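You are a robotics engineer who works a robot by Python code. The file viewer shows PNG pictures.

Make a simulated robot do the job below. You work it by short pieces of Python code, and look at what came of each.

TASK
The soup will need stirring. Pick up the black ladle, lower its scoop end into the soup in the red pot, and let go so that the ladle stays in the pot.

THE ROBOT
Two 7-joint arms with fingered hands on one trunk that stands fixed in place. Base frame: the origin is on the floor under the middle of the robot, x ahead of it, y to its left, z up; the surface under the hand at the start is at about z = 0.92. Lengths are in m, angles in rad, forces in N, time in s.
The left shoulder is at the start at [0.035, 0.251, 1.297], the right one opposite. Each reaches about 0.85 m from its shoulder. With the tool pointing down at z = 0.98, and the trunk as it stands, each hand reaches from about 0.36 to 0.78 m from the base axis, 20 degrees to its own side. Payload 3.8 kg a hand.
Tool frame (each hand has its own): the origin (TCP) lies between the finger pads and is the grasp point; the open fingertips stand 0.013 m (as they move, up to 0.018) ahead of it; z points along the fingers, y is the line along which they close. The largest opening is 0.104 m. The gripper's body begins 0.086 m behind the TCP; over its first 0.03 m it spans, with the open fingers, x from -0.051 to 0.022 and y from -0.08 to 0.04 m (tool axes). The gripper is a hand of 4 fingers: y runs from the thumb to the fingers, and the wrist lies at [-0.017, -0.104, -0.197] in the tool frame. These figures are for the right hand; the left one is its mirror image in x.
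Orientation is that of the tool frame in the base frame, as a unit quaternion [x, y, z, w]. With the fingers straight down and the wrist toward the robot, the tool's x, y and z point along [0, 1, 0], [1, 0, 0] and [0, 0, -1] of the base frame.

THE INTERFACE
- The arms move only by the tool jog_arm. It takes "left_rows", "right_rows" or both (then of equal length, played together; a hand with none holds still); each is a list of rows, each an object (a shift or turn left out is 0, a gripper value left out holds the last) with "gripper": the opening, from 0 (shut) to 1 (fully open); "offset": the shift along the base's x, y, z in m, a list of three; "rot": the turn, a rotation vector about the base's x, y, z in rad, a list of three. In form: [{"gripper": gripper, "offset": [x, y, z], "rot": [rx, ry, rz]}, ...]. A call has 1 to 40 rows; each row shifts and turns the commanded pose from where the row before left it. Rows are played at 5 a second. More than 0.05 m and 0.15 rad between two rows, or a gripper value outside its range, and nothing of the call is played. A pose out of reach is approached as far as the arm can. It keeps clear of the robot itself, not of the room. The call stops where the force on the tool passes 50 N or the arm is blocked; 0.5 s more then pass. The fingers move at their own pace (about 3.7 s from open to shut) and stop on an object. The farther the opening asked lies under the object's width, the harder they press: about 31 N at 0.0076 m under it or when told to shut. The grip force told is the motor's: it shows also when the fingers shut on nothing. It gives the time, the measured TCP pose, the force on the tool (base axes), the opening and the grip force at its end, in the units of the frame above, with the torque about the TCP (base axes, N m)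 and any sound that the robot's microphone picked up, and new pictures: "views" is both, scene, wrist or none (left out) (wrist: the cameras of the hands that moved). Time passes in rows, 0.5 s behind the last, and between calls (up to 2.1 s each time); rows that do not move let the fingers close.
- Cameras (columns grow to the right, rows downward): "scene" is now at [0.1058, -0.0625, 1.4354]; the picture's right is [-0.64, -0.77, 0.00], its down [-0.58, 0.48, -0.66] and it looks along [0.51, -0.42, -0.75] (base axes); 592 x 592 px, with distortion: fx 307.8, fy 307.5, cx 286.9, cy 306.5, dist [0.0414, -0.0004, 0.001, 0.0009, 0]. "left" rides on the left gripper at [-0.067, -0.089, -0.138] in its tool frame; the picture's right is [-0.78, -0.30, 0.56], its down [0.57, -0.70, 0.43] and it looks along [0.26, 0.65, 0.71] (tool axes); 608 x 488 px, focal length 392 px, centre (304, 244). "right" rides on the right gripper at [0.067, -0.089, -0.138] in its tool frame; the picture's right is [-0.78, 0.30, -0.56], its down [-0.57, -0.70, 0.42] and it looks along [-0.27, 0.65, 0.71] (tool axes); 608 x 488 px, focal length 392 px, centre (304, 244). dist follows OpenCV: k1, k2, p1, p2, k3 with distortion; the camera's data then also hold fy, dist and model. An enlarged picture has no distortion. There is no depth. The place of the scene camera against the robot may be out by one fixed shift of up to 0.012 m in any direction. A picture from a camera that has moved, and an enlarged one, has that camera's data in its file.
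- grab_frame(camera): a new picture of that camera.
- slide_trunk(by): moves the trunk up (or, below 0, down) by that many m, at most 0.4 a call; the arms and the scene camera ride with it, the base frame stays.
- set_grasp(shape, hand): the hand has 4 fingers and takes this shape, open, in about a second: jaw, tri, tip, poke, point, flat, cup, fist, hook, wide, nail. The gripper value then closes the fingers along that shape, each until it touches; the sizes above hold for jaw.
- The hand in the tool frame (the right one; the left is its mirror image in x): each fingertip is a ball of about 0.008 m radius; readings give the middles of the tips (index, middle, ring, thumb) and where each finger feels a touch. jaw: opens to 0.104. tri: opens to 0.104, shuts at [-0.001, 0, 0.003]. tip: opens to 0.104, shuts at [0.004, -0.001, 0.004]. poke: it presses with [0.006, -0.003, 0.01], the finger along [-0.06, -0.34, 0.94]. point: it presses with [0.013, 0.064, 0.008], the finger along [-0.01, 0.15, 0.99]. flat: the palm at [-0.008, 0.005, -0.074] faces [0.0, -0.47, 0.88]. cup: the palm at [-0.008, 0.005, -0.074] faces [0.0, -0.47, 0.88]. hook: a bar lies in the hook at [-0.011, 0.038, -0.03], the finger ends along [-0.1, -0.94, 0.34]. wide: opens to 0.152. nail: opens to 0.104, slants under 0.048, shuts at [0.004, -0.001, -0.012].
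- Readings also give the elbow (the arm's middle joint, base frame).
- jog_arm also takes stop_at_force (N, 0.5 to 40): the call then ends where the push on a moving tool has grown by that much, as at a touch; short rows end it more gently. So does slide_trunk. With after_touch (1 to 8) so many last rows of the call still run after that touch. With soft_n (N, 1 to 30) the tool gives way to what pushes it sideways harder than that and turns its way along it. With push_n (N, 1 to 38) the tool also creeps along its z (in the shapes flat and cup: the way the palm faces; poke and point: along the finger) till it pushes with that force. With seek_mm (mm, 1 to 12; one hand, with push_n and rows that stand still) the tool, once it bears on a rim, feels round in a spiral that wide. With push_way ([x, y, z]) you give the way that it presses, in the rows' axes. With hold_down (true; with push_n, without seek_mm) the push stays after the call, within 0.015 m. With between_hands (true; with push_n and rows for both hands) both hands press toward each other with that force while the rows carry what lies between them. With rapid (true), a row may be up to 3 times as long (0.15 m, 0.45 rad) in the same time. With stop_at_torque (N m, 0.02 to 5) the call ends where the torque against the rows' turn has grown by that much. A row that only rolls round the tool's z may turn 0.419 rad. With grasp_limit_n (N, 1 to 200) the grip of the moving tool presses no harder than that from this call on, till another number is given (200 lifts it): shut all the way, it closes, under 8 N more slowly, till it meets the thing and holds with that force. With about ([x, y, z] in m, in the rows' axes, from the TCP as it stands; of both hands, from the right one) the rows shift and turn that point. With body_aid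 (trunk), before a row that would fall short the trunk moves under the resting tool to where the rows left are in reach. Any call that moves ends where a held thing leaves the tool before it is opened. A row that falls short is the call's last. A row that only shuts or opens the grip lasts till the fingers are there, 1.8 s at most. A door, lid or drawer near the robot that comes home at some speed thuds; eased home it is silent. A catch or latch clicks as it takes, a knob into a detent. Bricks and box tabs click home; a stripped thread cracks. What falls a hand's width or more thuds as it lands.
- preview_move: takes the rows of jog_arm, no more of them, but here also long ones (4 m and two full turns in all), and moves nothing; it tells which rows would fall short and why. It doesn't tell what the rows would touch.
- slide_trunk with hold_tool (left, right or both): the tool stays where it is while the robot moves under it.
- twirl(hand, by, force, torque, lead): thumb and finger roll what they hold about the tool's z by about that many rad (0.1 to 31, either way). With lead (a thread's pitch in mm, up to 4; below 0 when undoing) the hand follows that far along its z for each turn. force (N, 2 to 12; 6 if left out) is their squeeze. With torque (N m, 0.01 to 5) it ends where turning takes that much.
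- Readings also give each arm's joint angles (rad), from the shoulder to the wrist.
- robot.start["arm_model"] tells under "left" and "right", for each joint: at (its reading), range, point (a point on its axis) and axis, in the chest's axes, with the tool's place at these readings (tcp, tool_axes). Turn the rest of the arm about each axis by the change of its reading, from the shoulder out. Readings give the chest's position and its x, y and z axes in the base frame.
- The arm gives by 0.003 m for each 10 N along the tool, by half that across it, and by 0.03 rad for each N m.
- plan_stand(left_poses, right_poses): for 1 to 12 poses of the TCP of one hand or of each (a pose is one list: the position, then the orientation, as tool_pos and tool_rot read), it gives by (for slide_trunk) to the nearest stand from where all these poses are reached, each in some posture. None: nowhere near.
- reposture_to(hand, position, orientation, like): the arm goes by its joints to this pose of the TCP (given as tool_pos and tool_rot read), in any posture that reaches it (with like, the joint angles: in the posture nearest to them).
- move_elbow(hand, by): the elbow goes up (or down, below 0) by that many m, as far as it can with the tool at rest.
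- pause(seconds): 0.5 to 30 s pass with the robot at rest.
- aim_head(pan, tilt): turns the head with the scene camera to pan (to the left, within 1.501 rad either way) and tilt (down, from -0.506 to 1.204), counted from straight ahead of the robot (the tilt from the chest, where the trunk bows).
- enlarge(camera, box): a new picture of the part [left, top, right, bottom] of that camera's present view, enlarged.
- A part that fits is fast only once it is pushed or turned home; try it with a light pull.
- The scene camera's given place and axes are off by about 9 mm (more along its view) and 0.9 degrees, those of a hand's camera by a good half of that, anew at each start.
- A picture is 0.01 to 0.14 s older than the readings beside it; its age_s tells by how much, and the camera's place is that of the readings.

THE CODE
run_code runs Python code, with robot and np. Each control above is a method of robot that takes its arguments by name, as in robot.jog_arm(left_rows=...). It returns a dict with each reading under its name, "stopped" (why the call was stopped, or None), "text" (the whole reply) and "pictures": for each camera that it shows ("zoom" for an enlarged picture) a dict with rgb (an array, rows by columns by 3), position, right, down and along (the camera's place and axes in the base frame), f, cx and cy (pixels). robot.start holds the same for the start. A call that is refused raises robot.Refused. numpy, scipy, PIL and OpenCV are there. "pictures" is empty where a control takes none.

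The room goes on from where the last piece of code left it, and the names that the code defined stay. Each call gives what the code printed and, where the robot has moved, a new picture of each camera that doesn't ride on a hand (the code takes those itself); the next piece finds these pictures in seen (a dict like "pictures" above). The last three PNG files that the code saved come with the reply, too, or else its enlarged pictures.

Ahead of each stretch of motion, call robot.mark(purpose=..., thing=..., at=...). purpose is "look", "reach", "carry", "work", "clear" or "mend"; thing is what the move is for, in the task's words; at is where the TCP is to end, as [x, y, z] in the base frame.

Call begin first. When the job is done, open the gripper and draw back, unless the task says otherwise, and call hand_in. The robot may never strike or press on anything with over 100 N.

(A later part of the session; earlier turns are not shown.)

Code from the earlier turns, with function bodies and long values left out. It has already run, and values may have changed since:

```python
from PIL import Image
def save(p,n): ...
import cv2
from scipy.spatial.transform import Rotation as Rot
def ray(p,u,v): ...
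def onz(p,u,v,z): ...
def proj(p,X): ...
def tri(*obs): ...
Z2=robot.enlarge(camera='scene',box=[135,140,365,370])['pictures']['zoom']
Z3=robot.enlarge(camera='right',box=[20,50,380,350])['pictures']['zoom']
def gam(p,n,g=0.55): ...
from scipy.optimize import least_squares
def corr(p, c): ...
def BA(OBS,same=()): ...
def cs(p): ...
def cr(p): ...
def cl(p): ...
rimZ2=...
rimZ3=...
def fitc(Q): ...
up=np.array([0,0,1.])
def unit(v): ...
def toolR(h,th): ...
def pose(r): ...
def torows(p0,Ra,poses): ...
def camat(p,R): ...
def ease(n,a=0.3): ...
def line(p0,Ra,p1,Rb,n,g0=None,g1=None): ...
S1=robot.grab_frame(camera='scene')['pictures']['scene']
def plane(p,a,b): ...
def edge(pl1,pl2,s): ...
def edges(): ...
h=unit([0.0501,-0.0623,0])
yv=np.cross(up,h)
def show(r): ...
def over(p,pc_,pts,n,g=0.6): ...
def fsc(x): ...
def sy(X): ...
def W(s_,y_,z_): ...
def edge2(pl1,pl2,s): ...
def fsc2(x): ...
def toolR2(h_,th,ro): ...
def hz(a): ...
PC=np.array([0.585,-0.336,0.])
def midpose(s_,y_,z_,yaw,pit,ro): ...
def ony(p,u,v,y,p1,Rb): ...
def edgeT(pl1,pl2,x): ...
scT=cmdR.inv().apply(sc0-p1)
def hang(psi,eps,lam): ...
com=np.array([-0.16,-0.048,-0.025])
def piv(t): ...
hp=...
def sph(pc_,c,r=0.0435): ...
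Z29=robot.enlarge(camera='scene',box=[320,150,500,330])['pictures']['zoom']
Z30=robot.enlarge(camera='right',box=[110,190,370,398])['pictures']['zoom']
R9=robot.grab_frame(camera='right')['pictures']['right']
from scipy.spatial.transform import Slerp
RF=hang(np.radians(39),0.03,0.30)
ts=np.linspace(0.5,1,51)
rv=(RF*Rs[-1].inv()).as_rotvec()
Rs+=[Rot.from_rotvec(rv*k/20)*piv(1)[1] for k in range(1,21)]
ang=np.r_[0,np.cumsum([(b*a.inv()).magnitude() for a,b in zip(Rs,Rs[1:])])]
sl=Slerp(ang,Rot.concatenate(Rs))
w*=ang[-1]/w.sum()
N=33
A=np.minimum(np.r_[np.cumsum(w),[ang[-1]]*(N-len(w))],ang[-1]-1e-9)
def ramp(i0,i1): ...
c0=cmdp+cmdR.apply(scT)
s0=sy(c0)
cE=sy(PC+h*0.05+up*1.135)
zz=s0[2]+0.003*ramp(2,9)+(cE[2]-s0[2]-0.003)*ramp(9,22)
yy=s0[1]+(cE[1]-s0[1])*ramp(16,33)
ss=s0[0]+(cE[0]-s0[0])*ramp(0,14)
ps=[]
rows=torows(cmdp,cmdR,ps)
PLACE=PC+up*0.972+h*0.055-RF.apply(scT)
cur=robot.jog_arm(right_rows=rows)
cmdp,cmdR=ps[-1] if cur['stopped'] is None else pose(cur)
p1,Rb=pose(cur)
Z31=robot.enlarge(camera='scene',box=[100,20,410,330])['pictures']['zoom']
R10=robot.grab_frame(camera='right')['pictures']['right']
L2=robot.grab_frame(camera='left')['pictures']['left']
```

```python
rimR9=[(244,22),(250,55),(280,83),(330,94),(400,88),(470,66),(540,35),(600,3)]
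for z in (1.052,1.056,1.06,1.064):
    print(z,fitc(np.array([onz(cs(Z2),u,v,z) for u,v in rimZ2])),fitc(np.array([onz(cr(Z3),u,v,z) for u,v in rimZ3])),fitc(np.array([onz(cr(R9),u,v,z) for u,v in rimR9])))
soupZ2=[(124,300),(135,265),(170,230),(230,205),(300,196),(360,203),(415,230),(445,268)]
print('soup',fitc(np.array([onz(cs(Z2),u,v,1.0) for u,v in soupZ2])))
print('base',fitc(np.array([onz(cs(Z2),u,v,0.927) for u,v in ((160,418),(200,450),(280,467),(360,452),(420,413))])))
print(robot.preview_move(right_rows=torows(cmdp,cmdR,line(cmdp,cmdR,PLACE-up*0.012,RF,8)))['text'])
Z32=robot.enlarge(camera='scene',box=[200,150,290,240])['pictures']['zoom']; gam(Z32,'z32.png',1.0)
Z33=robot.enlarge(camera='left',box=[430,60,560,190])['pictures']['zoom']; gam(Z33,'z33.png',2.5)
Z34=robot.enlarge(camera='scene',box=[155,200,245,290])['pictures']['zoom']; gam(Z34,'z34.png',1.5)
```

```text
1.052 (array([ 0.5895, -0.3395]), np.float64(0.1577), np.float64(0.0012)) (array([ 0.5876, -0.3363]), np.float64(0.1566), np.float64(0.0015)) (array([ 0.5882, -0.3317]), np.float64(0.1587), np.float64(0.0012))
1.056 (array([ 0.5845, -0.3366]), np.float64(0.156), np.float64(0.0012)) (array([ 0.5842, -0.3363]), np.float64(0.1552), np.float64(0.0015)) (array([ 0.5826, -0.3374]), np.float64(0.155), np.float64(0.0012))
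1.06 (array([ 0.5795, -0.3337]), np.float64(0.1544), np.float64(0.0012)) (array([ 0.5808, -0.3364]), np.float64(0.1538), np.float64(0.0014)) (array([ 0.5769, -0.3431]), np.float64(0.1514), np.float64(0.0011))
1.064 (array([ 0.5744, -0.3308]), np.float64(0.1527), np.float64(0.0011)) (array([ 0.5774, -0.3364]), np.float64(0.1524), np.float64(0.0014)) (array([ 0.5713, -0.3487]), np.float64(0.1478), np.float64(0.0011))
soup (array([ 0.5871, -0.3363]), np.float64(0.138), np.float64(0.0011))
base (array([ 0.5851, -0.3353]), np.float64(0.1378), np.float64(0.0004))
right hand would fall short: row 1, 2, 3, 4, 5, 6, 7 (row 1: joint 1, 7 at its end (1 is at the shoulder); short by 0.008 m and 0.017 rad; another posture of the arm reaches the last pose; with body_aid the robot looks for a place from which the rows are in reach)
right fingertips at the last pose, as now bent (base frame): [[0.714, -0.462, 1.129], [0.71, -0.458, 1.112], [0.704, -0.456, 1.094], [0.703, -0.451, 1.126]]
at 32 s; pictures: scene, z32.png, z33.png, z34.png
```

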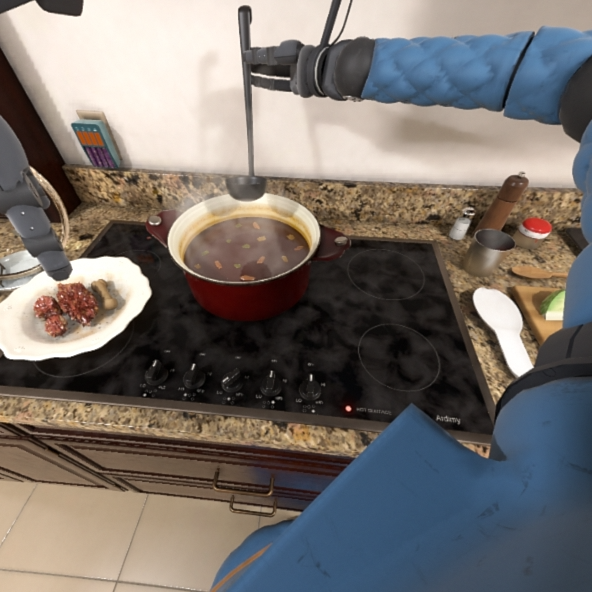

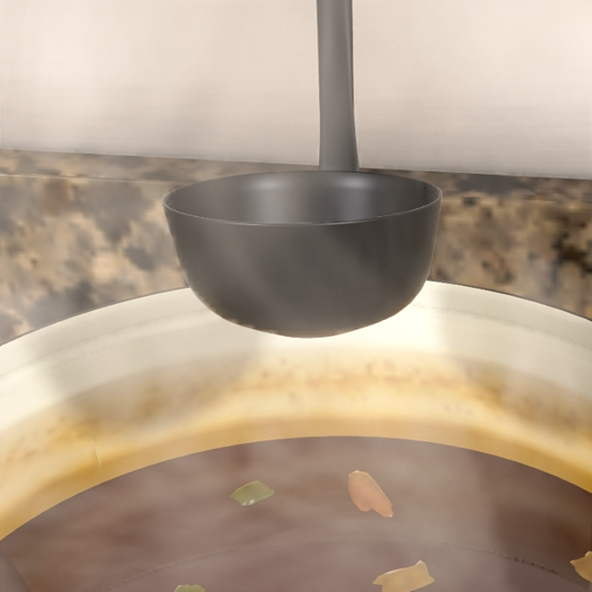

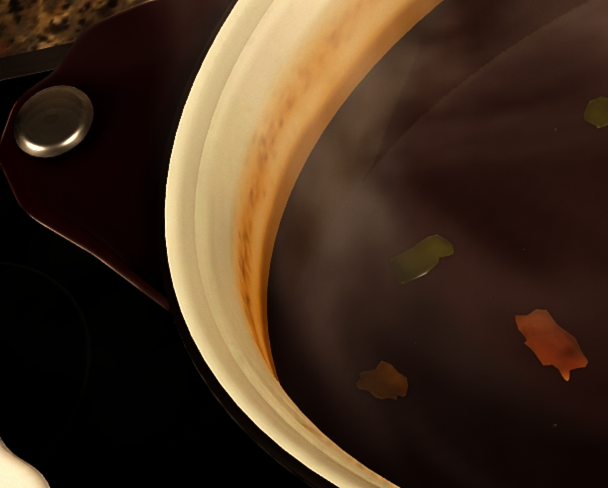

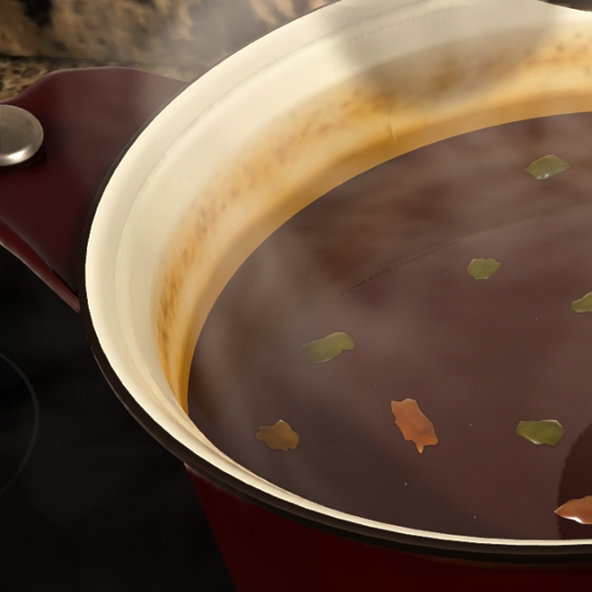

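```python
PC=np.array([0.5845,-0.3366,0.])
p1,Rb=pose(cur)
o,d=ray(cs(Z32),303,199);c=Rb.apply(scT)+p1;c2=o+d*((c-o)@d);print('scoop',c,c2,Rb.inv().apply(c2-p1),'R',140/Z32['f']*((c2-o)@cs(Z32)['along']))
print(proj(cs(Z31),Rb.apply(np.array(cur['right_fingertips']))+p1))
print(cur['chest position'],cur['trunk travel left (down, up)'],cmdp,p1)
def place(psi,eps,lam,r=0.052,z=0.972):
    R=hang(np.radians(psi),eps,lam);d=np.array([np.sin(np.radians(psi)),-np.cos(np.radians(psi)),0])
    return PC+d*r+up*z-R.apply(scT),R
for psi in (20,30,39,48,58):
  for eps in (0.03,-0.08,0.14):
    for lam in (0.3,0.2,0.4):
      a,R=place(psi,eps,lam,z=0.965)
      t=robot.preview_move(right_rows=torows(cmdp,cmdR,line(cmdp,cmdR,a,R,10)))['text'].split('\n')[0]
      print(psi,eps,lam,R.apply([0,0,1])[2].round(2),t[:150].replace('right hand would fall short','').replace('(1 is at the shoulder)',''))
```

```text
scoop [ 0.6148 -0.3773  1.1373] [ 0.619  -0.3709  1.138 ] [-0.1908 -0.0657 -0.0149] R 0.04188696821349653
[[283.9906  64.042 ]
 [285.0243  87.638 ]
 [287.8088 112.7801]
 [281.3552  71.4943]]
[0.0183, -0.0024, 1.2961] [-0.446, 0.31] [ 0.7034 -0.4549  1.2991] [ 0.7036 -0.4562  1.3009]
20 0.03 0.3 0.03 : row 1, 2, 3, 4, 5, 6, 7, 8, 9 (row 1: joint 1, 7 at its end ; short by 0.006 m and 0.017 rad; anoth
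20 0.03 0.2 0.03 : row 1, 2, 3, 4, 5, 6, 7, 8, 9 (row 1: joint 1, 7 at its end ; short by 0.005 m and 0.017 rad; anoth
20 0.03 0.4 0.03 : row 1, 2, 3, 4, 5, 6, 7, 8, 9 (row 1: joint 1, 7 at its end ; short by 0.006 m and 0.017 rad; anoth
20 -0.08 0.3 -0.08 : row 1, 2, 3, 4, 5, 6, 7, 8, 9 (row 1: joint 1, 7 at its end ; short by 0.006 m and 0.017 rad; anoth
20 -0.08 0.2 -0.08 : row 1, 2, 3, 4, 5, 6, 7, 8, 9 (row 1: joint 1, 7 at its end ; short by 0.005 m and 0.017 rad; anoth
20 -0.08 0.4 -0.08 : row 1, 3, 4, 5, 6, 7, 8, 9 (row 1: joint 1, 7 at its end ; short by 0.006 m and 0.017 rad; another 
20 0.14 0.3 0.14 : row 1, 2, 3, 4, 5, 6, 7, 8, 9 (row 1: joint 1, 7 at its end ; short by 0.006 m and 0.017 rad; anoth
20 0.14 0.2 0.14 : row 1, 2, 3, 4, 5, 6, 7, 8, 9 (row 1: joint 1, 7 at its end ; short by 0.005 m and 0.017 rad; anoth
20 0.14 0.4 0.14 : row 1, 2, 3, 4, 5, 6, 7, 8, 9 (row 1: joint 1, 7 at its end ; short by 0.006 m and 0.017 rad; anoth
30 0.03 0.3 0.03 : row 1, 2, 3, 4, 5, 6, 7, 8, 9 (row 1: joint 1, 7 at its end ; short by 0.006 m and 0.017 rad; anoth
30 0.03 0.2 0.03 : row 1, 2, 3, 4, 5, 6, 7, 8, 9 (row 1: joint 1, 7 at its end ; short by 0.005 m and 0.017 rad; anoth
30 0.03 0.4 0.03 : row 1, 2, 3, 4, 5, 6, 7, 8, 9 (row 1: joint 1, 7 at its end ; short by 0.006 m and 0.017 rad; anoth
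30 -0.08 0.3 -0.08 : row 1, 3, 4, 5, 6, 7, 8, 9 (row 1: joint 1, 7 at its end ; short by 0.006 m and 0.017 rad; another 
30 -0.08 0.2 -0.08 : row 1, 2, 3, 4, 5, 6, 7, 8, 9 (row 1: joint 1, 7 at its end ; short by 0.005 m and 0.017 rad; anoth
30 -0.08 0.4 -0.08 : row 1, 3, 4, 5, 6, 7, 8, 10 (row 1: joint 1, 7 at its end ; short by 0.006 m and 0.017 rad; another
30 0.14 0.3 0.14 : row 1, 2, 3, 4, 5, 6, 7, 8, 9 (row 1: joint 1, 7 at its end ; short by 0.006 m and 0.017 rad; anoth
30 0.14 0.2 0.14 : row 1, 2, 3, 4, 5, 6, 7, 8, 9 (row 1: joint 1, 7 at its end ; short by 0.005 m and 0.017 rad; anoth
30 0.14 0.4 0.14 : row 1, 2, 3, 4, 5, 6, 7, 8, 9 (row 1: joint 1, 7 at its end ; short by 0.006 m and 0.017 rad; anoth
39 0.03 0.3 0.03 : row 1, 2, 3, 4, 5, 6, 7, 8, 9 (row 1: joint 1, 7 at its end ; short by 0.006 m and 0.017 rad; anoth
39 0.03 0.2 0.03 : row 1, 2, 3, 4, 5, 6, 7, 8, 9 (row 1: joint 1, 7 at its end ; short by 0.005 m and 0.017 rad; anoth
39 0.03 0.4 0.03 : row 1, 3, 4, 5, 6, 7, 8, 9 (row 1: joint 1, 7 at its end ; short by 0.006 m and 0.017 rad; another 
39 -0.08 0.3 -0.08 : row 1, 3, 4, 5, 6, 7, 8, 10 (row 1: joint 1, 7 at its end ; short by 0.006 m and 0.017 rad; another
39 -0.08 0.2 -0.08 : row 1, 3, 4, 5, 6, 7, 8, 9 (row 1: joint 1, 7 at its end ; short by 0.006 m and 0.017 rad; another 
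39 -0.08 0.4 -0.08 : row 1, 3, 4, 5, 6, 7, 8, 9 (row 1: joint 1, 7 at its end ; short by 0.006 m and 0.017 rad; another 
39 0.14 0.3 0.14 : row 1, 2, 3, 4, 5, 6, 7, 8, 9 (row 1: joint 1, 7 at its end ; short by 0.006 m and 0.017 rad; anoth
39 0.14 0.2 0.14 : row 1, 2, 3, 4, 5, 6, 7, 8, 9 (row 1: joint 1, 7 at its end ; short by 0.005 m and 0.017 rad; anoth
39 0.14 0.4 0.14 : row 1, 2, 3, 4, 5, 6, 7, 8, 9 (row 1: joint 1, 7 at its end ; short by 0.006 m and 0.017 rad; anoth
48 0.03 0.3 0.03 : row 1, 3, 4, 5, 6, 7, 8 (row 1: joint 1, 7 at its end ; short by 0.006 m and 0.017 rad; another pos
48 0.03 0.2 0.03 : row 1, 2, 3, 4, 5, 6, 7, 8, 9 (row 1: joint 1, 7 at its end ; short by 0.006 m and 0.017 rad; anoth
48 0.03 0.4 0.03 : row 1, 3, 4, 5, 6, 7, 8 (row 1: joint 1, 7 at its end ; short by 0.006 m and 0.017 rad; another pos
48 -0.08 0.3 -0.08 : row 1, 3, 4, 5, 6, 7, 8 (row 1: joint 1, 7 at its end ; short by 0.006 m and 0.017 rad; another pos
48 -0.08 0.2 -0.08 : row 1, 3, 4, 5, 6, 7, 8, 9 (row 1: joint 1, 7 at its end ; short by 0.006 m and 0.017 rad; another 
48 -0.08 0.4 -0.08 : row 2, 4, 5, 6 (row 2: joint 1, 7 at its end ; short by 0.016 m and 0.0 rad; another posture of the
48 0.14 0.3 0.14 : row 1, 2, 3, 4, 5, 6, 7, 8, 9 (row 1: joint 1, 7 at its end ; short by 0.006 m and 0.017 rad; anoth
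48 0.14 0.2 0.14 : row 1, 2, 3, 4, 5, 6, 7, 8, 9 (row 1: joint 1, 7 at its end ; short by 0.005 m and 0.017 rad; anoth
48 0.14 0.4 0.14 : row 1, 3, 4, 5, 6, 7, 8 (row 1: joint 1, 7 at its end ; short by 0.006 m and 0.017 rad; another pos
58 0.03 0.3 0.03 : row 1, 3, 4, 5, 6 (row 1: joint 1, 7 at its end ; short by 0.006 m and 0.017 rad; another posture o
58 0.03 0.2 0.03 : row 1, 3, 4, 5, 6, 7, 8 (row 1: joint 1, 7 at its end ; short by 0.006 m and 0.017 rad; another pos
58 0.03 0.4 0.03 : row 2, 3, 4, 5 (row 2: joint 1, 7 at its end ; short by 0.016 m and 0.017 rad; another posture of t
58 -0.08 0.3 -0.08 : row 2, 4, 5 (row 2: joint 1, 7 at its end ; short by 0.016 m and 0.017 rad; another posture of the 
58 -0.08 0.2 -0.08 : row 1, 3, 4, 5, 6, 7 (row 1: joint 1, 7 at its end ; short by 0.006 m and 0.017 rad; another postur
58 -0.08 0.4 -0.08 : row 2, 4, 5 (row 2: joint 1, 7 at its end ; short by 0.016 m and 0.017 rad; another posture of the 
58 0.14 0.3 0.14 : row 1, 3, 4, 5, 6, 7, 8 (row 1: joint 1, 7 at its end ; short by 0.006 m and 0.017 rad; another pos
58 0.14 0.2 0.14 : row 1, 2, 3, 4, 5, 6, 7, 8, 9 (row 1: joint 1, 7 at its end ; short by 0.006 m and 0.017 rad; anoth
58 0.14 0.4 0.14 : row 1, 3, 4, 5, 10 (row 1: joint 1, 7 at its end ; short by 0.006 m and 0.017 rad; another posture
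at 32 s; pictures: scene
```

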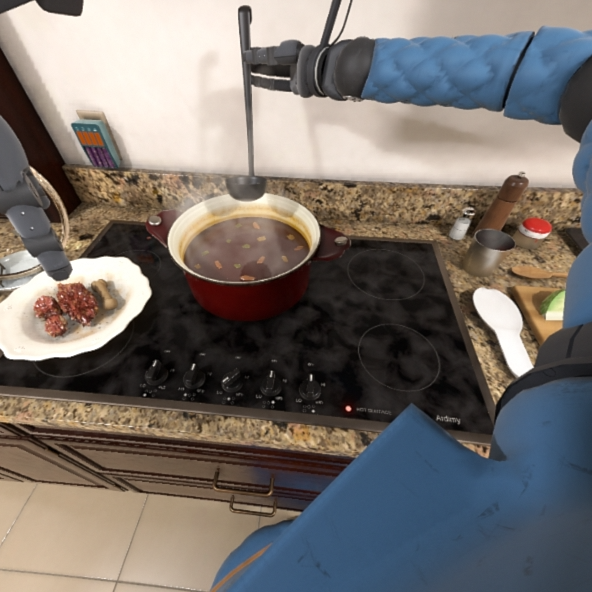

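```python
zt=cmdR.apply([0,0,1]);print(zt)
for seq in ([(-0.05,0,0),(-0.05,0,0.05)],[(-0.04,0,0.02),(-0.06,0,0.08)],[(-0.04,0,0.03),(-0.08,-0.04,0.08)]):
    rows=[]
    for a,b,c in seq: rows+=[{'offset':[float(x) for x in (yv*a+h*b+up*c)/3]}]*3
    print(seq,robot.preview_move(right_rows=rows)['text'].split('\n')[0])
# torso against the counter edge, from the earlier hand picture
for u,v,z in ((68,290,0.85),(68,290,1.0),(50,215,1.1),(143,290,0.25)): print(onz(cr(R9),u,v,z))
```

```text
[0.7768 0.629  0.03  ]
[(-0.05, 0, 0), (-0.05, 0, 0.05)] every row is in reach
[(-0.04, 0, 0.02), (-0.06, 0, 0.08)] every row is in reach
[(-0.04, 0, 0.03), (-0.08, -0.04, 0.08)] every row is in reach
[ 0.054  -0.0067  0.85  ]
[ 0.1683 -0.2346  1.    ]
[ 0.2533 -0.3147  1.1   ]
[-0.1284  0.5582  0.25  ]
at 32 s; pictures: scene
```

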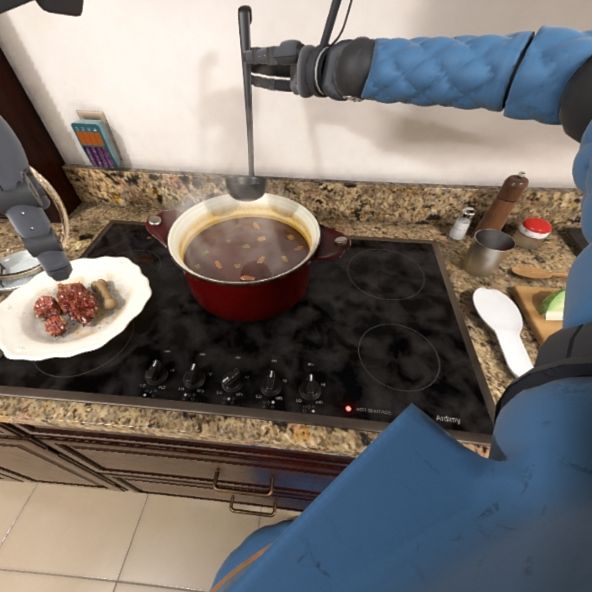

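```python
def overl(p,pc_,lines,n,g=0.7):
    im=(255*(np.asarray(p['rgb'])/255.)**g).astype('uint8').copy()
    for pts,col in lines:
        pts=np.array([q for q in pts if (q-pc_['position'])@pc_['along']>0.05])
        for a in proj(pc_,pts):
            if np.abs(a).max()<3000: cv2.circle(im,tuple(int(round(x)) for x in a),2,col,-1)
    Image.fromarray(im).save(n)
ln=[([np.array([0,0,z]) for z in np.arange(0,1.31,0.1)],(255,0,0)),([np.array([x,0,0.5]) for x in np.arange(0,0.41,0.05)],(0,255,0)),([np.array([x,0,0.2]) for x in np.arange(0,0.41,0.05)],(255,0,255))]
overl(R9,cr(R9),ln,'a.png');overl(S1,cs(S1),ln,'b.png');overl(L2,cl(L2),ln,'c.png')
```

```text
at 32 s; pictures: a.png, b.png, c.png
```

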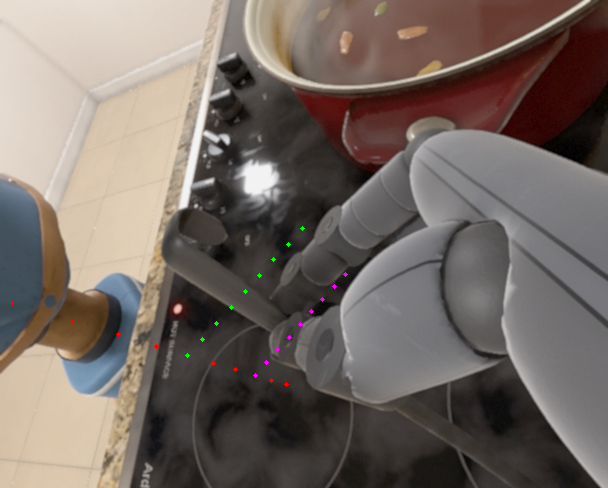

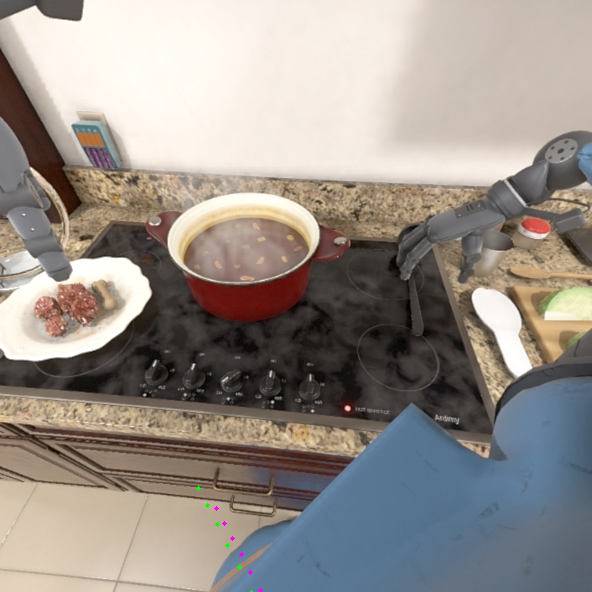

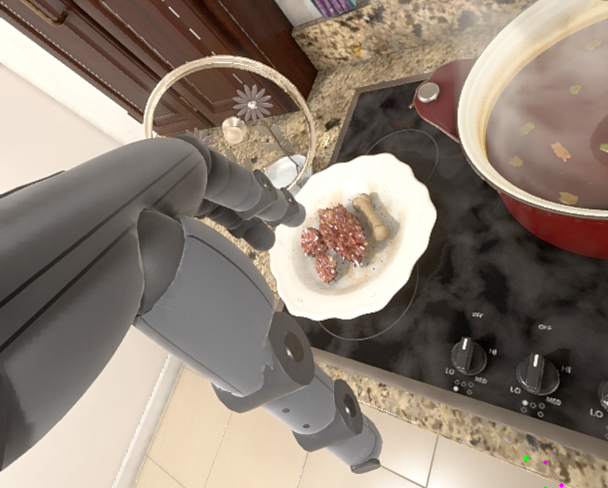

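```python
scT=np.array([-0.1908,-0.065,-0.016])
robot.mark(purpose='carry',thing='black ladle',at=[0.7036,-0.4562,1.133])
cur=robot.slide_trunk(by=-0.10);show(cur);print(cur['left_tool_pos'],cur['chest position'],cur['chest axes'])
p1,Rb=pose(cur)
Z35=robot.enlarge(camera='scene',box=[90,0,410,320])['pictures']['zoom']; over(Z35,cs(Z35),sph(cs(Z35),Rb.apply(scT)+p1),'z35.png',0.8)
R11=robot.grab_frame(camera='right')['pictures']['right'];gam(R11,'r11.png',0.7)
L3=robot.grab_frame(camera='left')['pictures']['left'];gam(L3,'l3.png',0.8)
```

```text
t: 32.3
right_tool_pos: [0.7036, -0.456, 1.3007]
right_tool_rot: [0.688, 0.132, 0.628, -0.338]
right_wrist_force: [0.1, 0.5, -2.3]
right_ft_torque: [-0.03, -0.07, -0.01]
right_opening: 0.0003
right_grasp_force: 31.0
right_shape: jaw
right_fingertips: [[0.0073, 0.006, 0.0042], [-0.0106, 0.006, 0.0028], [-0.0302, 0.0062, -0.0004], [0.0, -0.0084, 0.0022]]
right_touch: [[0.0073, 0.0016, 0.0032], [-0.0106, 0.0007, 0.0029], [-0.0292, 0.0014, -0.0018], [0.0, -0.002, 0.0029]]
right_joint angles: [-1.161, 1.988, 1.108, 1.419, 0.567, -0.175, 3.014]
right_elbow: [0.1869, -0.5344, 1.3388]
right hand out of reach, approached as far as the arm can: row 1 
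stopped: None
[0.4298, -0.0407, 1.2693] [0.0198, -0.0027, 1.2962] [[0.999, 0.0001, -0.0443], [0.0, 1.0, 0.0016], [0.0443, -0.0016, 0.999]]
at 32 s; pictures: scene, z35.png, r11.png, l3.png
```

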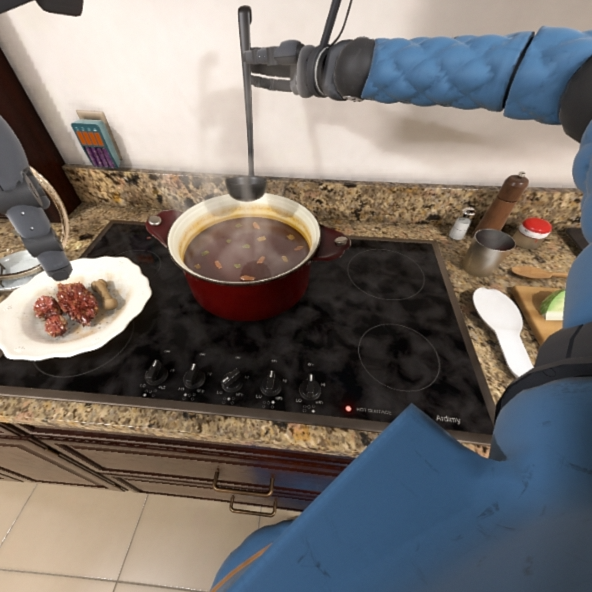

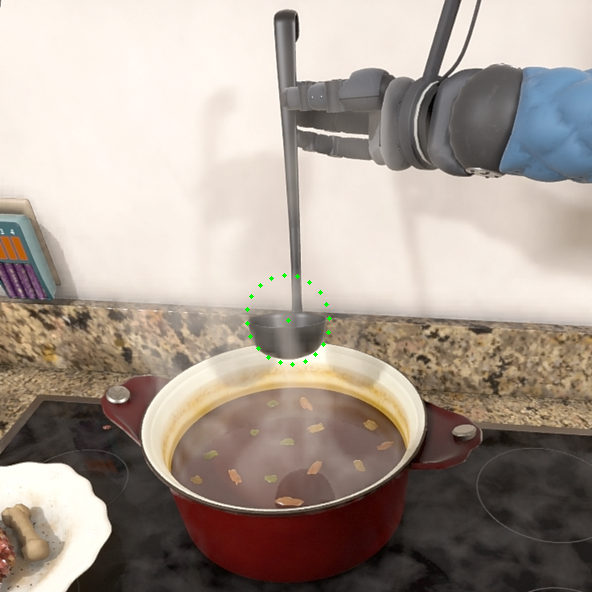

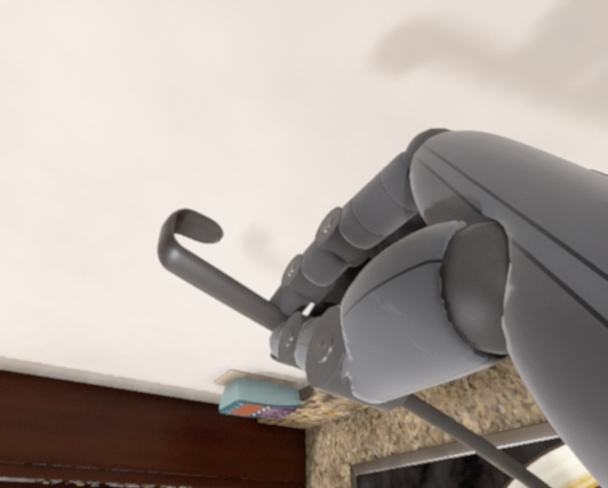

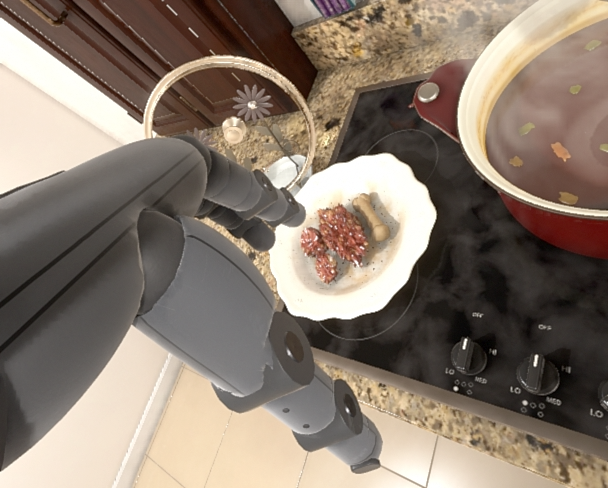

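```python
AM=robot.start['arm_model']['right'];q_at=np.array(AM['at']);rng=np.array(AM['range'])
def FK(q,r=None):
    r=r or cur
    Rc=np.array(r['chest axes']).T;pc_=np.array(r['chest position'])
    M=np.eye(3);t=np.zeros(3);pts=[]
    for i in range(7):
        a=np.array(AM['axis'][i]);p=np.array(AM['point'][i]);pts.append(Rc@(M@p+t)+pc_)
        Ri=Rot.from_rotvec(a*(q[i]-q_at[i])).as_matrix();t=t+M@(p-Ri@p);M=M@Ri
    return Rc@(M@np.array(AM['tcp'])+t)+pc_,Rot.from_matrix(Rc@M@np.array(AM['tool_axes']).T),np.array(pts)
q=np.array(cur['right_joint angles']);a,R,_=FK(q);print(a,p1,(R*Rb.inv()).as_rotvec())
dp=p1-a;dR=Rb*R.inv()
def IK(p,R,q1,q0):
    def f(x):
        a,b,_=FK(np.r_[q1,x]);return np.r_[a+dp-p,0.3*(dR*b*R.inv()).as_rotvec()]
    s=least_squares(f,q0[1:]);return np.r_[q1,s.x],s.cost
wrap=lambda a:(a+np.pi)%(2*np.pi)-np.pi
for q1 in (-1.15,-0.95):
  qq=q.copy()
  for dz in (0,0.02,0.05,0.08,0.12,0.168):
    qq,c=IK(p1-up*dz,Rb,q1,qq);print(q1,dz,qq.round(2),'bend',(qq[5]*np.array([np.cos(qq[4]),np.sin(qq[4])])).round(2),c<1e-8)
for psi in (10,20,30,39,48,58):
  for eps in (0.03,-0.12):
    a,R=place(psi,eps,0.3);qq,c=IK(a,R,-1.13,q)
    print(psi,eps,wrap(qq).round(2),'alt',wrap(np.array([qq[4]+np.pi,-qq[5],qq[6]+np.pi])).round(2),c<1e-8)
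```

```text
[ 0.7005 -0.4555  1.3032] [ 0.7036 -0.456   1.3007] [-0.0023 -0.0008 -0.0015]
-1.15 0 [-1.15  1.99  1.09  1.42  0.55 -0.17  3.04] bend [-0.15 -0.09] True
-1.15 0.02 [-1.15  2.    1.03  1.42  0.17 -0.16  3.43] bend [-0.16 -0.03] True
-1.15 0.05 [-1.15  2.02  0.92  1.42 -0.39 -0.18  4.04] bend [-0.17  0.07] True
-1.15 0.08 [-1.15  2.06  0.8   1.4  -0.74 -0.26  4.44] bend [-0.19  0.17] True
-1.15 0.12 [-1.15  2.15  0.61  1.36 -0.94 -0.41  4.75] bend [-0.24  0.33] True
-1.15 0.168 [-1.15  2.41  0.18  1.3  -0.9  -0.71  5.11] bend [-0.45  0.56] True
-0.95 0 [-0.95  2.06  0.78  1.42 -0.06 -0.14  3.78] bend [-0.14  0.01] True
-0.95 0.02 [-0.95  2.08  0.7   1.42 -0.45 -0.18  4.21] bend [-0.16  0.08] True
-0.95 0.05 [-0.95  2.13  0.56  1.42 -0.78 -0.27  4.61] bend [-0.19  0.19] True
-0.95 0.08 [-0.95  2.22  0.38  1.4  -0.91 -0.42  4.87] bend [-0.25  0.33] True
-0.95 0.12 [-0.95  2.48  0.    1.41 -0.85 -0.7   5.17] bend [-0.46  0.53] False
-0.95 0.168 [-0.95  2.46  0.    1.48 -0.8  -0.71  5.08] bend [-0.49  0.51] False
10 0.03 [-1.13  2.07  0.53  1.76 -0.18 -1.04 -2.15] alt [2.96 1.04 0.99] True
10 -0.12 [-1.13  2.1   0.61  1.7   0.03 -0.93 -2.39] alt [-3.11  0.93  0.75] True
20 0.03 [-1.13  2.11  0.49  1.63 -0.36 -0.82 -1.99] alt [2.78 0.82 1.15] True
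20 -0.12 [-1.13  2.14  0.56  1.57 -0.12 -0.7  -2.28] alt [3.02 0.7  0.86] True
30 0.03 [-1.13  2.22  0.38  1.47 -0.64 -0.69 -1.64] alt [2.5  0.69 1.5 ] True
30 -0.12 [-1.13  2.24  0.47  1.43 -0.42 -0.51 -1.94] alt [2.73 0.51 1.2 ] True
39 0.03 [-1.13  2.52  0.    1.3  -0.84 -0.82 -1.05] alt [2.31 0.82 2.09] False
39 -0.12 [-1.13  2.4   0.28  1.27 -0.87 -0.49 -1.34] alt [2.27 0.49 1.8 ] True
48 0.03 [-1.13  2.53  0.    1.22  2.07  0.8   2.28] alt [-1.07 -0.8  -0.87] False
48 -0.12 [-1.13  2.6   0.    1.17 -1.11 -0.65 -0.85] alt [2.03 0.65 2.29] False
58 0.03 [-1.13  2.56  0.    1.16  1.86  0.82  2.45] alt [-1.28 -0.82 -0.69] False
58 -0.12 [-1.13  2.62  0.    1.12  1.8   0.69  2.47] alt [-1.34 -0.69 -0.67] False
at 32 s; pictures: none, as the robot has not moved
```

```python
cmdp,cmdR=pose(cur)
print(robot.preview_move(right_rows=[{'offset':[0,0,0]}])['text'])
print(cmdR.apply(np.array(cur['right_fingertips']))+cmdp)
def FKc(qq):
    a,b,_=FK(qq);return a+dp,dR*b
c0=cmdp+cmdR.apply(scT)
def desc(A,E,psf,epf,n=12,zend=0.985,pk=0.25):
    ps=[];aF,RFf=place(psf,epf,0.3,z=zend);cF=aF+RFf.apply(scT)
    for i,t in enumerate(ease(n,0.35)):
        u=(i+1)/n
        b=np.sin(np.pi/2*u/pk) if u<pk else 0.5+0.5*np.cos(np.pi*(u-pk)/(1-pk))
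        k=0 if u<pk else 1-b
        R=hang(np.radians(39+A*b+(psf-39)*k),0.03+E*b+(epf-0.03)*k,0.3);c=c0+(cF-c0)*t
        ps.append((c-R.apply(scT),R))
    return ps
import re
for A in (0,6,12,18):
  for E in (-0.06,-0.12,-0.18):
    for psf,epf in ((39,-0.08),(32,-0.03),(39+A,0.03+E)):
      ps=desc(A,E,psf,epf);ps.append((ps[-1][0]-up*0.02,ps[-1][1]))
      t=robot.preview_move(right_rows=torows(cmdp,cmdR,ps))['text'].split('\n')[0]
      print(A,E,psf,round(epf,2),t.replace('right hand would fall short','').replace('(1 is at the shoulder)','')[:100])
```

```text
every row is in reach
right fingertips at the last pose, as now bent (base frame): [[0.711, -0.46, 1.305], [0.707, -0.456, 1.288], [0.701, -0.454, 1.27], [0.7, -0.449, 1.303]]
[[ 0.7118 -0.4595  1.3059]
 [ 0.7075 -0.4561  1.2888]
 [ 0.7017 -0.4535  1.27  ]
 [ 0.7002 -0.4484  1.3033]]
0 -0.06 39 -0.08 : row 4, 5, 6, 7, 8, 9, 11, 13 (row 4: joint 1, 7 at its end ; short by 0.015 m and 0.0 rad; another
0 -0.06 32 -0.03 : row 4, 5, 6, 7, 8, 9, 10, 12, 13 (row 4: joint 1, 7 at its end ; short by 0.015 m and 0.017 rad; a
0 -0.06 39 -0.03 : row 4, 5, 6, 7, 8, 9, 10, 13 (row 4: joint 1, 7 at its end ; short by 0.015 m and 0.0 rad; another
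0 -0.12 39 -0.08 : row 5, 6, 7, 8, 9, 10, 13 (row 5: joint 1, 7 at its end ; short by 0.012 m and 0.017 rad; another 
0 -0.12 32 -0.03 : row 5, 6, 7, 8, 9, 10, 12, 13 (row 5: joint 1, 7 at its end ; short by 0.012 m and 0.017 rad; anot
0 -0.12 39 -0.09 : row 5, 6, 7, 8, 9, 10, 13 (row 5: joint 1, 7 at its end ; short by 0.012 m and 0.017 rad; another 
0 -0.18 39 -0.08 : row 6, 7, 8, 9, 10, 12, 13 (row 6: joint 1, 7 at its end ; short by 0.017 m and 0.017 rad; another
0 -0.18 32 -0.03 : row 6, 7, 8, 9, 10, 11, 13 (row 6: joint 1, 7 at its end ; short by 0.02 m and 0.035 rad; another 
0 -0.18 39 -0.15 : row 6, 7, 8, 9, 10, 13 (row 6: joint 1, 7 at its end ; short by 0.012 m and 0.017 rad; another pos
6 -0.06 39 -0.08 every row is in reach
6 -0.06 32 -0.03 every row is in reach
6 -0.06 45 -0.03 : row 13 (row 13: joint 1, 2 at its end ; short by 0.014 m and 0.0 rad; another posture of the arm r
6 -0.12 39 -0.08 : row 5 (row 5: joint 1 at its end ; short by 0.007 m and 0.0 rad; another posture of the arm reache
6 -0.12 32 -0.03 : row 5, 6, 7, 8, 9, 10, 11, 13 (row 5: joint 1 at its end ; short by 0.009 m and 0.017 rad; another
6 -0.12 45 -0.09 : row 13 (row 13: joint 1, 2 at its end ; short by 0.01 m and 0.0 rad; another posture of the arm re
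6 -0.18 39 -0.08 : row 6, 7, 8, 9, 10, 11, 13 (row 6: joint 1, 7 at its end ; short by 0.009 m and 0.017 rad; another
6 -0.18 32 -0.03 : row 6, 7, 8, 9, 10, 11, 13 (row 6: joint 1, 7 at its end ; short by 0.011 m and 0.017 rad; another
6 -0.18 45 -0.15 : row 13 (row 13: joint 1, 2 at its end ; short by 0.007 m and 0.0 rad; another posture of the arm r
12 -0.06 39 -0.08 every row is in reach
12 -0.06 32 -0.03 every row is in reach
12 -0.06 51 -0.03 : row 10, 11, 13 (row 10: joint 1, 2 at its end ; short by 0.009 m and 0.0 rad; another posture of t
12 -0.12 39 -0.08 every row is in reach
12 -0.12 32 -0.03 every row is in reach
12 -0.12 51 -0.09 : row 10, 11, 13 (row 10: joint 1, 2 at its end ; short by 0.004 m and 0.0 rad; another posture of t
12 -0.18 39 -0.08 every row is in reach
12 -0.18 32 -0.03 every row is in reach
12 -0.18 51 -0.15 : row 11, 13 (row 11: joint 1, 2 at its end ; short by 0.008 m and 0.0 rad; another posture of the a
18 -0.06 39 -0.08 every row is in reach
18 -0.06 32 -0.03 every row is in reach
18 -0.06 57 -0.03 : row 8, 9, 10, 11, 12, 13 (row 8: joint 1, 2 at its end ; short by 0.008 m and 0.0 rad; another pos
18 -0.12 39 -0.08 every row is in reach
18 -0.12 32 -0.03 every row is in reach
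18 -0.12 57 -0.09 : row 9, 10, 11, 12, 13 (row 9: joint 1, 2 at its end ; short by 0.017 m and 0.0 rad; another postur
18 -0.18 39 -0.08 every row is in reach
18 -0.18 32 -0.03 every row is in reach
18 -0.18 57 -0.15 : row 9, 10, 11, 12, 13 (row 9: joint 1, 2 at its end ; short by 0.016 m and 0.0 rad; another postur
at 32 s; pictures: scene
```

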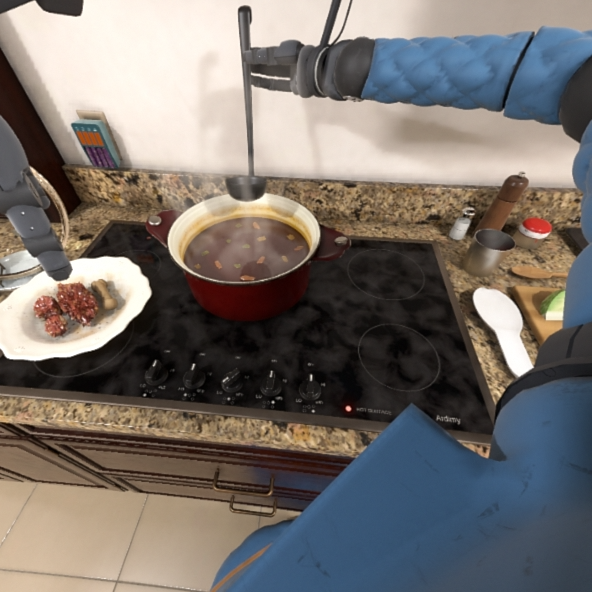

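```python
g=np.array([0,-0.001,0.008]);ax=unit(scT-g);n=np.array([0,-0.99,-0.08]);n=unit(n-ax*(n@ax));a0_=unit([0.199,0.029])
hs=np.linspace(-0.03,0.21,49);hzv=np.interp(hs,[-0.03,0.02,0.05,0.1,0.16,0.21],[0.943,0.9365,0.9326,0.928,0.9255,0.924])
HT=np.array([g+ax*(v@a0_)+n*(v@[-a0_[1],a0_[0]]) for v in np.c_[hs-0.02,hzv-0.9365]])
def rimr(a,R):
    Q=R.apply(HT)+a;r=np.linalg.norm(Q[:,:2]-PC[:2],axis=1);return np.interp([1.045,1.056],Q[::-1,2],r[::-1])
def place(psi,eps,lam,r=0.054,z=0.972):
    R=hang(np.radians(psi),eps,lam);d=R.apply(g-scT);d=unit([d[0],d[1],0])
    return PC+d*r+up*z-R.apply(scT),R
a,R=place(34,-0.05,0.3,z=0.970);print(a,sy(a),rimr(a,R),[ (np.linalg.norm(q[:2]-PC[:2]).round(3),q[2].round(3)) for q in R.apply(hp)+a])
ps=desc(10,-0.08,34,-0.05,n=13,zend=0.985)
print([rimr(*p_)[0].round(3) for p_ in ps])
t=robot.preview_move(right_rows=torows(cmdp,cmdR,ps+[(ps[-1][0]-up*0.02,ps[-1][1])]))['text'];print(t)
if 'every row is in reach' in t and rimr(a,R)[0]<0.142:
    robot.mark(purpose='carry',thing='black ladle',at=[float(x) for x in a])
    cur=robot.jog_arm(right_rows=torows(cmdp,cmdR,ps));show(cur);print(ps[-1][0],ps[-1][1].as_quat(),cur['chest position'])
    cmdp,cmdR=ps[-1] if cur['stopped'] is None else pose(cur)
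    p1,Rb=pose(cur)
    Z36=robot.enlarge(camera='scene',box=[130,70,390,330])['pictures']['zoom']; over(Z36,cs(Z36),np.r_[sph(cs(Z36),Rb.apply(scT)+p1),Rb.apply(HT[::4])+p1],'z36.png',0.8)
    R12=robot.grab_frame(camera='right')['pictures']['right'];gam(R12,'r12.png',0.8)
    L4=robot.grab_frame(camera='left')['pictures']['left'];gam(L4,'l4.png',0.8)
```

```text
[ 0.7117 -0.4566  1.1321] [0.2214 0.3979 1.1321] [0.1382 0.1437] [(np.float64(0.198), np.float64(1.196)), (np.float64(0.221), np.float64(1.18)), (np.float64(0.178), np.float64(1.131)), (np.float64(0.22), np.float64(1.14)), (np.float64(0.2), np.float64(1.078)), (np.float64(0.183), np.float64(1.088)), (np.float64(0.192), np.float64(1.079)), (np.float64(0.213), np.float64(1.152))]
[np.float64(0.091), np.float64(0.091), np.float64(0.091), np.float64(0.091), np.float64(0.092), np.float64(0.093), np.float64(0.095), np.float64(0.104), np.float64(0.114), np.float64(0.121), np.float64(0.127), np.float64(0.13), np.float64(0.131)]
every row is in reach
right fingertips at the last pose, as now bent (base frame): [[0.719, -0.461, 1.131], [0.715, -0.457, 1.114], [0.708, -0.455, 1.096], [0.709, -0.449, 1.129]]
t: 35.2
right_tool_pos: [0.7111, -0.4571, 1.1466]
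right_tool_rot: [0.717, 0.108, 0.62, -0.3]
right_wrist_force: [-1.2, 0.7, -1.6]
right_ft_torque: [-0.02, -0.06, 0.02]
right_opening: 0.0003
right_grasp_force: 31.1
right_shape: jaw
right_fingertips: [[0.0073, 0.006, 0.0042], [-0.0106, 0.006, 0.0028], [-0.0302, 0.0062, -0.0004], [0.0, -0.0084, 0.0022]]
right_touch: [[0.0069, 0.0012, 0.0036], [-0.0107, 0.0013, 0.0033], [-0.0301, 0.0, -0.0017], [-0.0006, -0.0017, 0.0029]]
right_joint angles: [-1.129, 2.292, 0.417, 1.354, 2.463, 0.511, 1.531]
right_elbow: [0.2481, -0.4837, 1.3554]
right joints allow a turn about the tool's z of: [0.873, -0.175] 
stopped: None
[ 0.7117 -0.4566  1.1471] [ 0.7168  0.1059  0.6216 -0.2977] [0.02, -0.0024, 1.2959]
at 35 s; pictures: scene, z36.png, r12.png, l4.png
```

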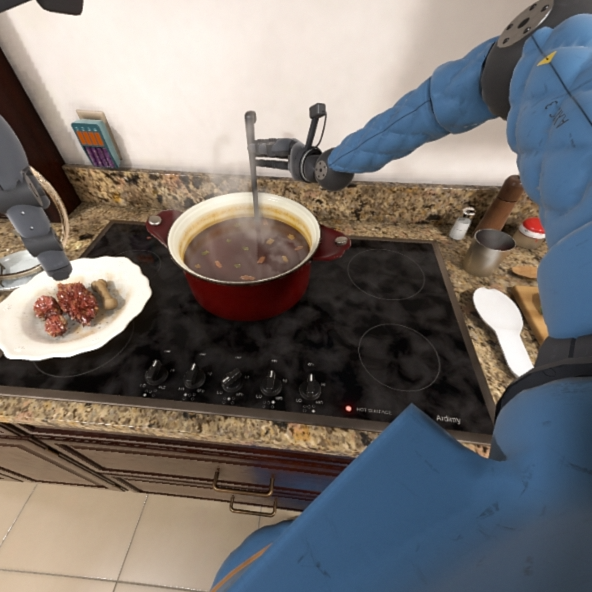

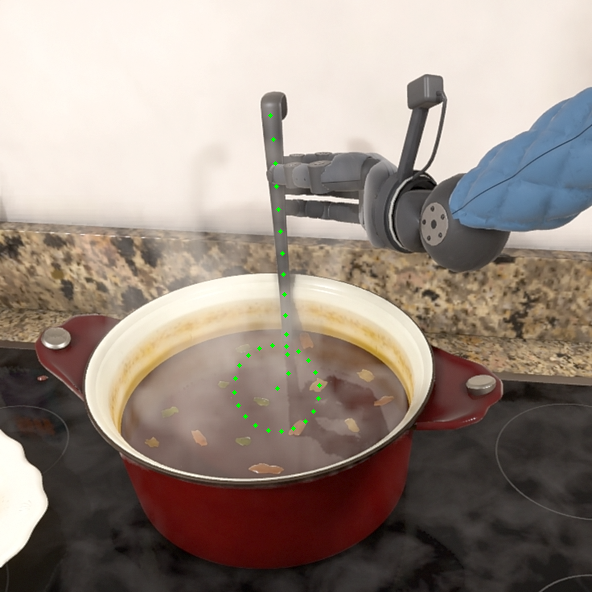

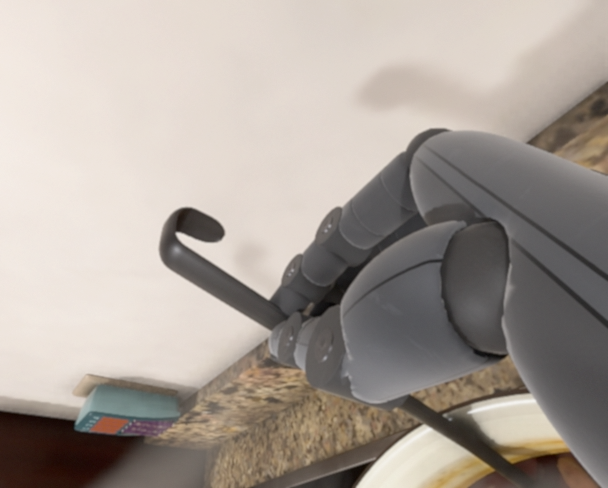

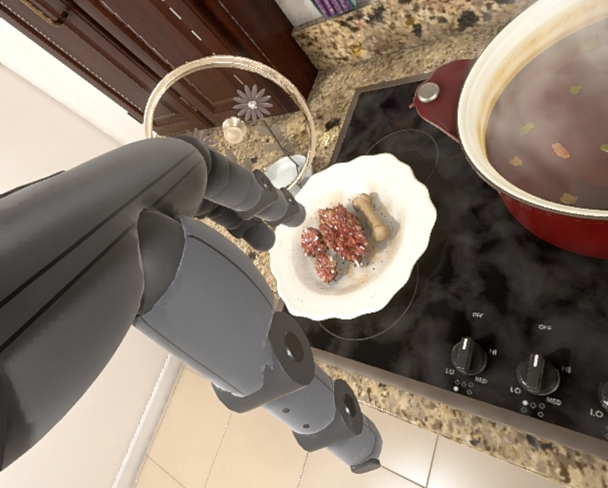

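```python
rows=[{'offset':[0,0,-0.003]}]*7
t=robot.preview_move(right_rows=rows)['text'];print(t)
if 'every row is in reach' in t:
    robot.mark(purpose='carry',thing='black ladle',at=[0.7117,-0.4566,1.131])
    cur=robot.jog_arm(right_rows=rows,stop_at_force=2.0);show(cur)
    p1,Rb=pose(cur);print(Rb.apply(scT)+p1,rimr(p1,Rb))
    Z37=robot.enlarge(camera='scene',box=[130,70,390,330])['pictures']['zoom']; over(Z37,cs(Z37),np.r_[Rb.apply(HT[::4])+p1],'z37.png',0.8)
    R13=robot.grab_frame(camera='right')['pictures']['right'];gam(R13,'r13.png',0.8)
```

```text
every row is in reach
right fingertips at the last pose, as now bent (base frame): [[0.719, -0.461, 1.13], [0.715, -0.457, 1.113], [0.708, -0.455, 1.095], [0.709, -0.449, 1.128]]
t: 37.2
right_tool_pos: [0.7115, -0.457, 1.1258]
right_tool_rot: [0.718, 0.104, 0.62, -0.299]
right_wrist_force: [-2.0, 1.0, -1.1]
right_ft_torque: [0.07, 0.06, 0.01]
right_opening: 0.0003
right_grasp_force: 30.9
right_shape: jaw
right_fingertips: [[0.0073, 0.006, 0.0042], [-0.0106, 0.0047, 0.0033], [-0.0301, 0.0045, -0.0014], [-0.0009, -0.0074, 0.0037]]
right_touch: [[0.0089, 0.0016, 0.0037], [-0.01, -0.0002, 0.0028], [-0.0286, -0.0023, -0.002], [0.0004, -0.0026, 0.0031]]
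right_joint angles: [-1.143, 2.396, 0.262, 1.325, 2.449, 0.607, 1.709]
right_elbow: [0.2699, -0.4628, 1.3573]
right joints allow a turn about the tool's z of: [0.349, 0.0] 
stopped: None
[ 0.6244 -0.3717  0.9645] [0.1409 0.1462]
at 37 s; pictures: scene, z37.png, r13.png
```

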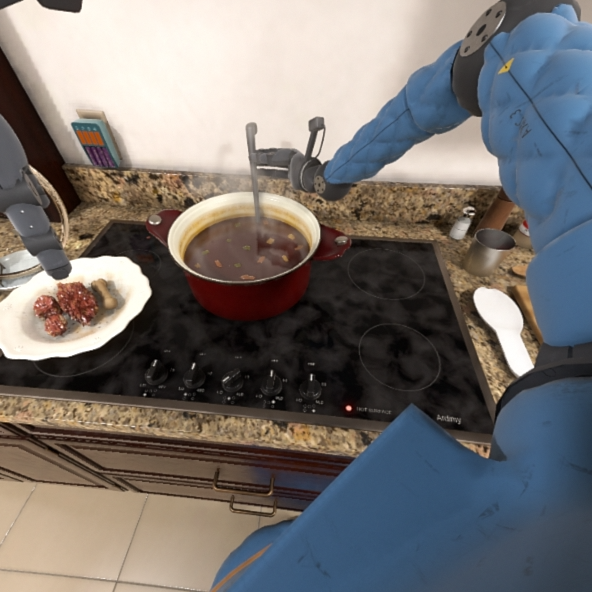

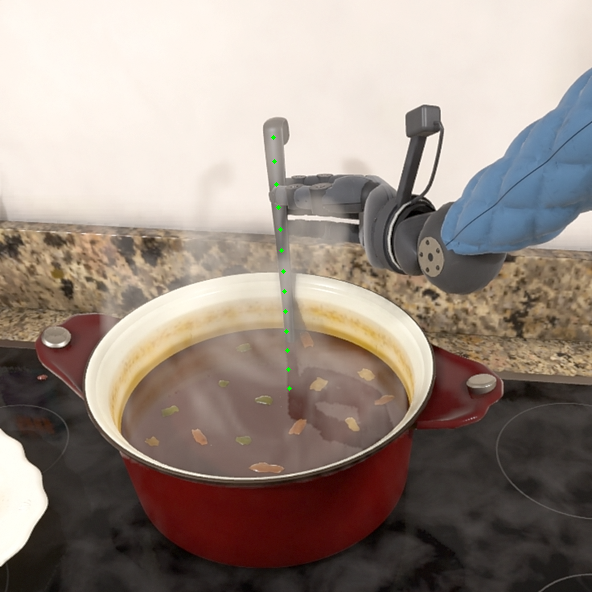

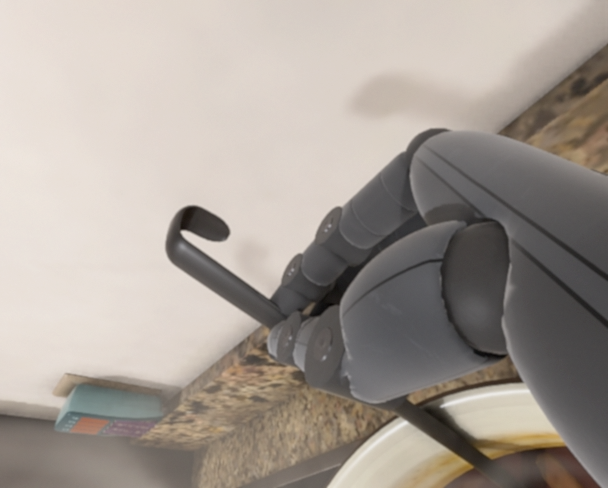

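```python
cmdp=cmdp-up*0.021
zt=cmdR.apply([0,0,1]);END=cmdp-zt*0.14+up*0.13-h*0.03
robot.mark(purpose='clear',thing='black ladle',at=[float(x) for x in END])
cur=robot.jog_arm(right_rows=[{'gripper':0.45}]);show(cur)
Z38=robot.enlarge(camera='scene',box=[130,70,390,330])['pictures']['zoom']; gam(Z38,'z38.png',0.8)
R14=robot.grab_frame(camera='right')['pictures']['right'];gam(R14,'r14.png',0.8)
```

```text
t: 39.0
right_tool_pos: [0.7115, -0.4569, 1.1256]
right_tool_rot: [0.718, 0.104, 0.621, -0.298]
right_wrist_force: [0.6, 0.3, 0.1]
right_mean force: [-0.24, 0.42, -0.23]
right_ft_torque: [0.01, -0.01, 0.02]
right_opening: 0.0459
right_grasp_force: 0.1
right_shape: jaw
right_fingertips: [[0.0102, 0.0299, 0.0042], [-0.0115, 0.032, 0.0036], [-0.0316, 0.0309, 0.0], [-0.0001, -0.0328, 0.0029]]
right_joint angles: [-1.143, 2.396, 0.262, 1.326, 2.454, 0.611, 1.703]
right_elbow: [0.2699, -0.4628, 1.3573]
right joints allow a turn about the tool's z of: [0.349, 0.0] 
stopped: None
at 39 s; pictures: scene, z38.png, r14.png
```

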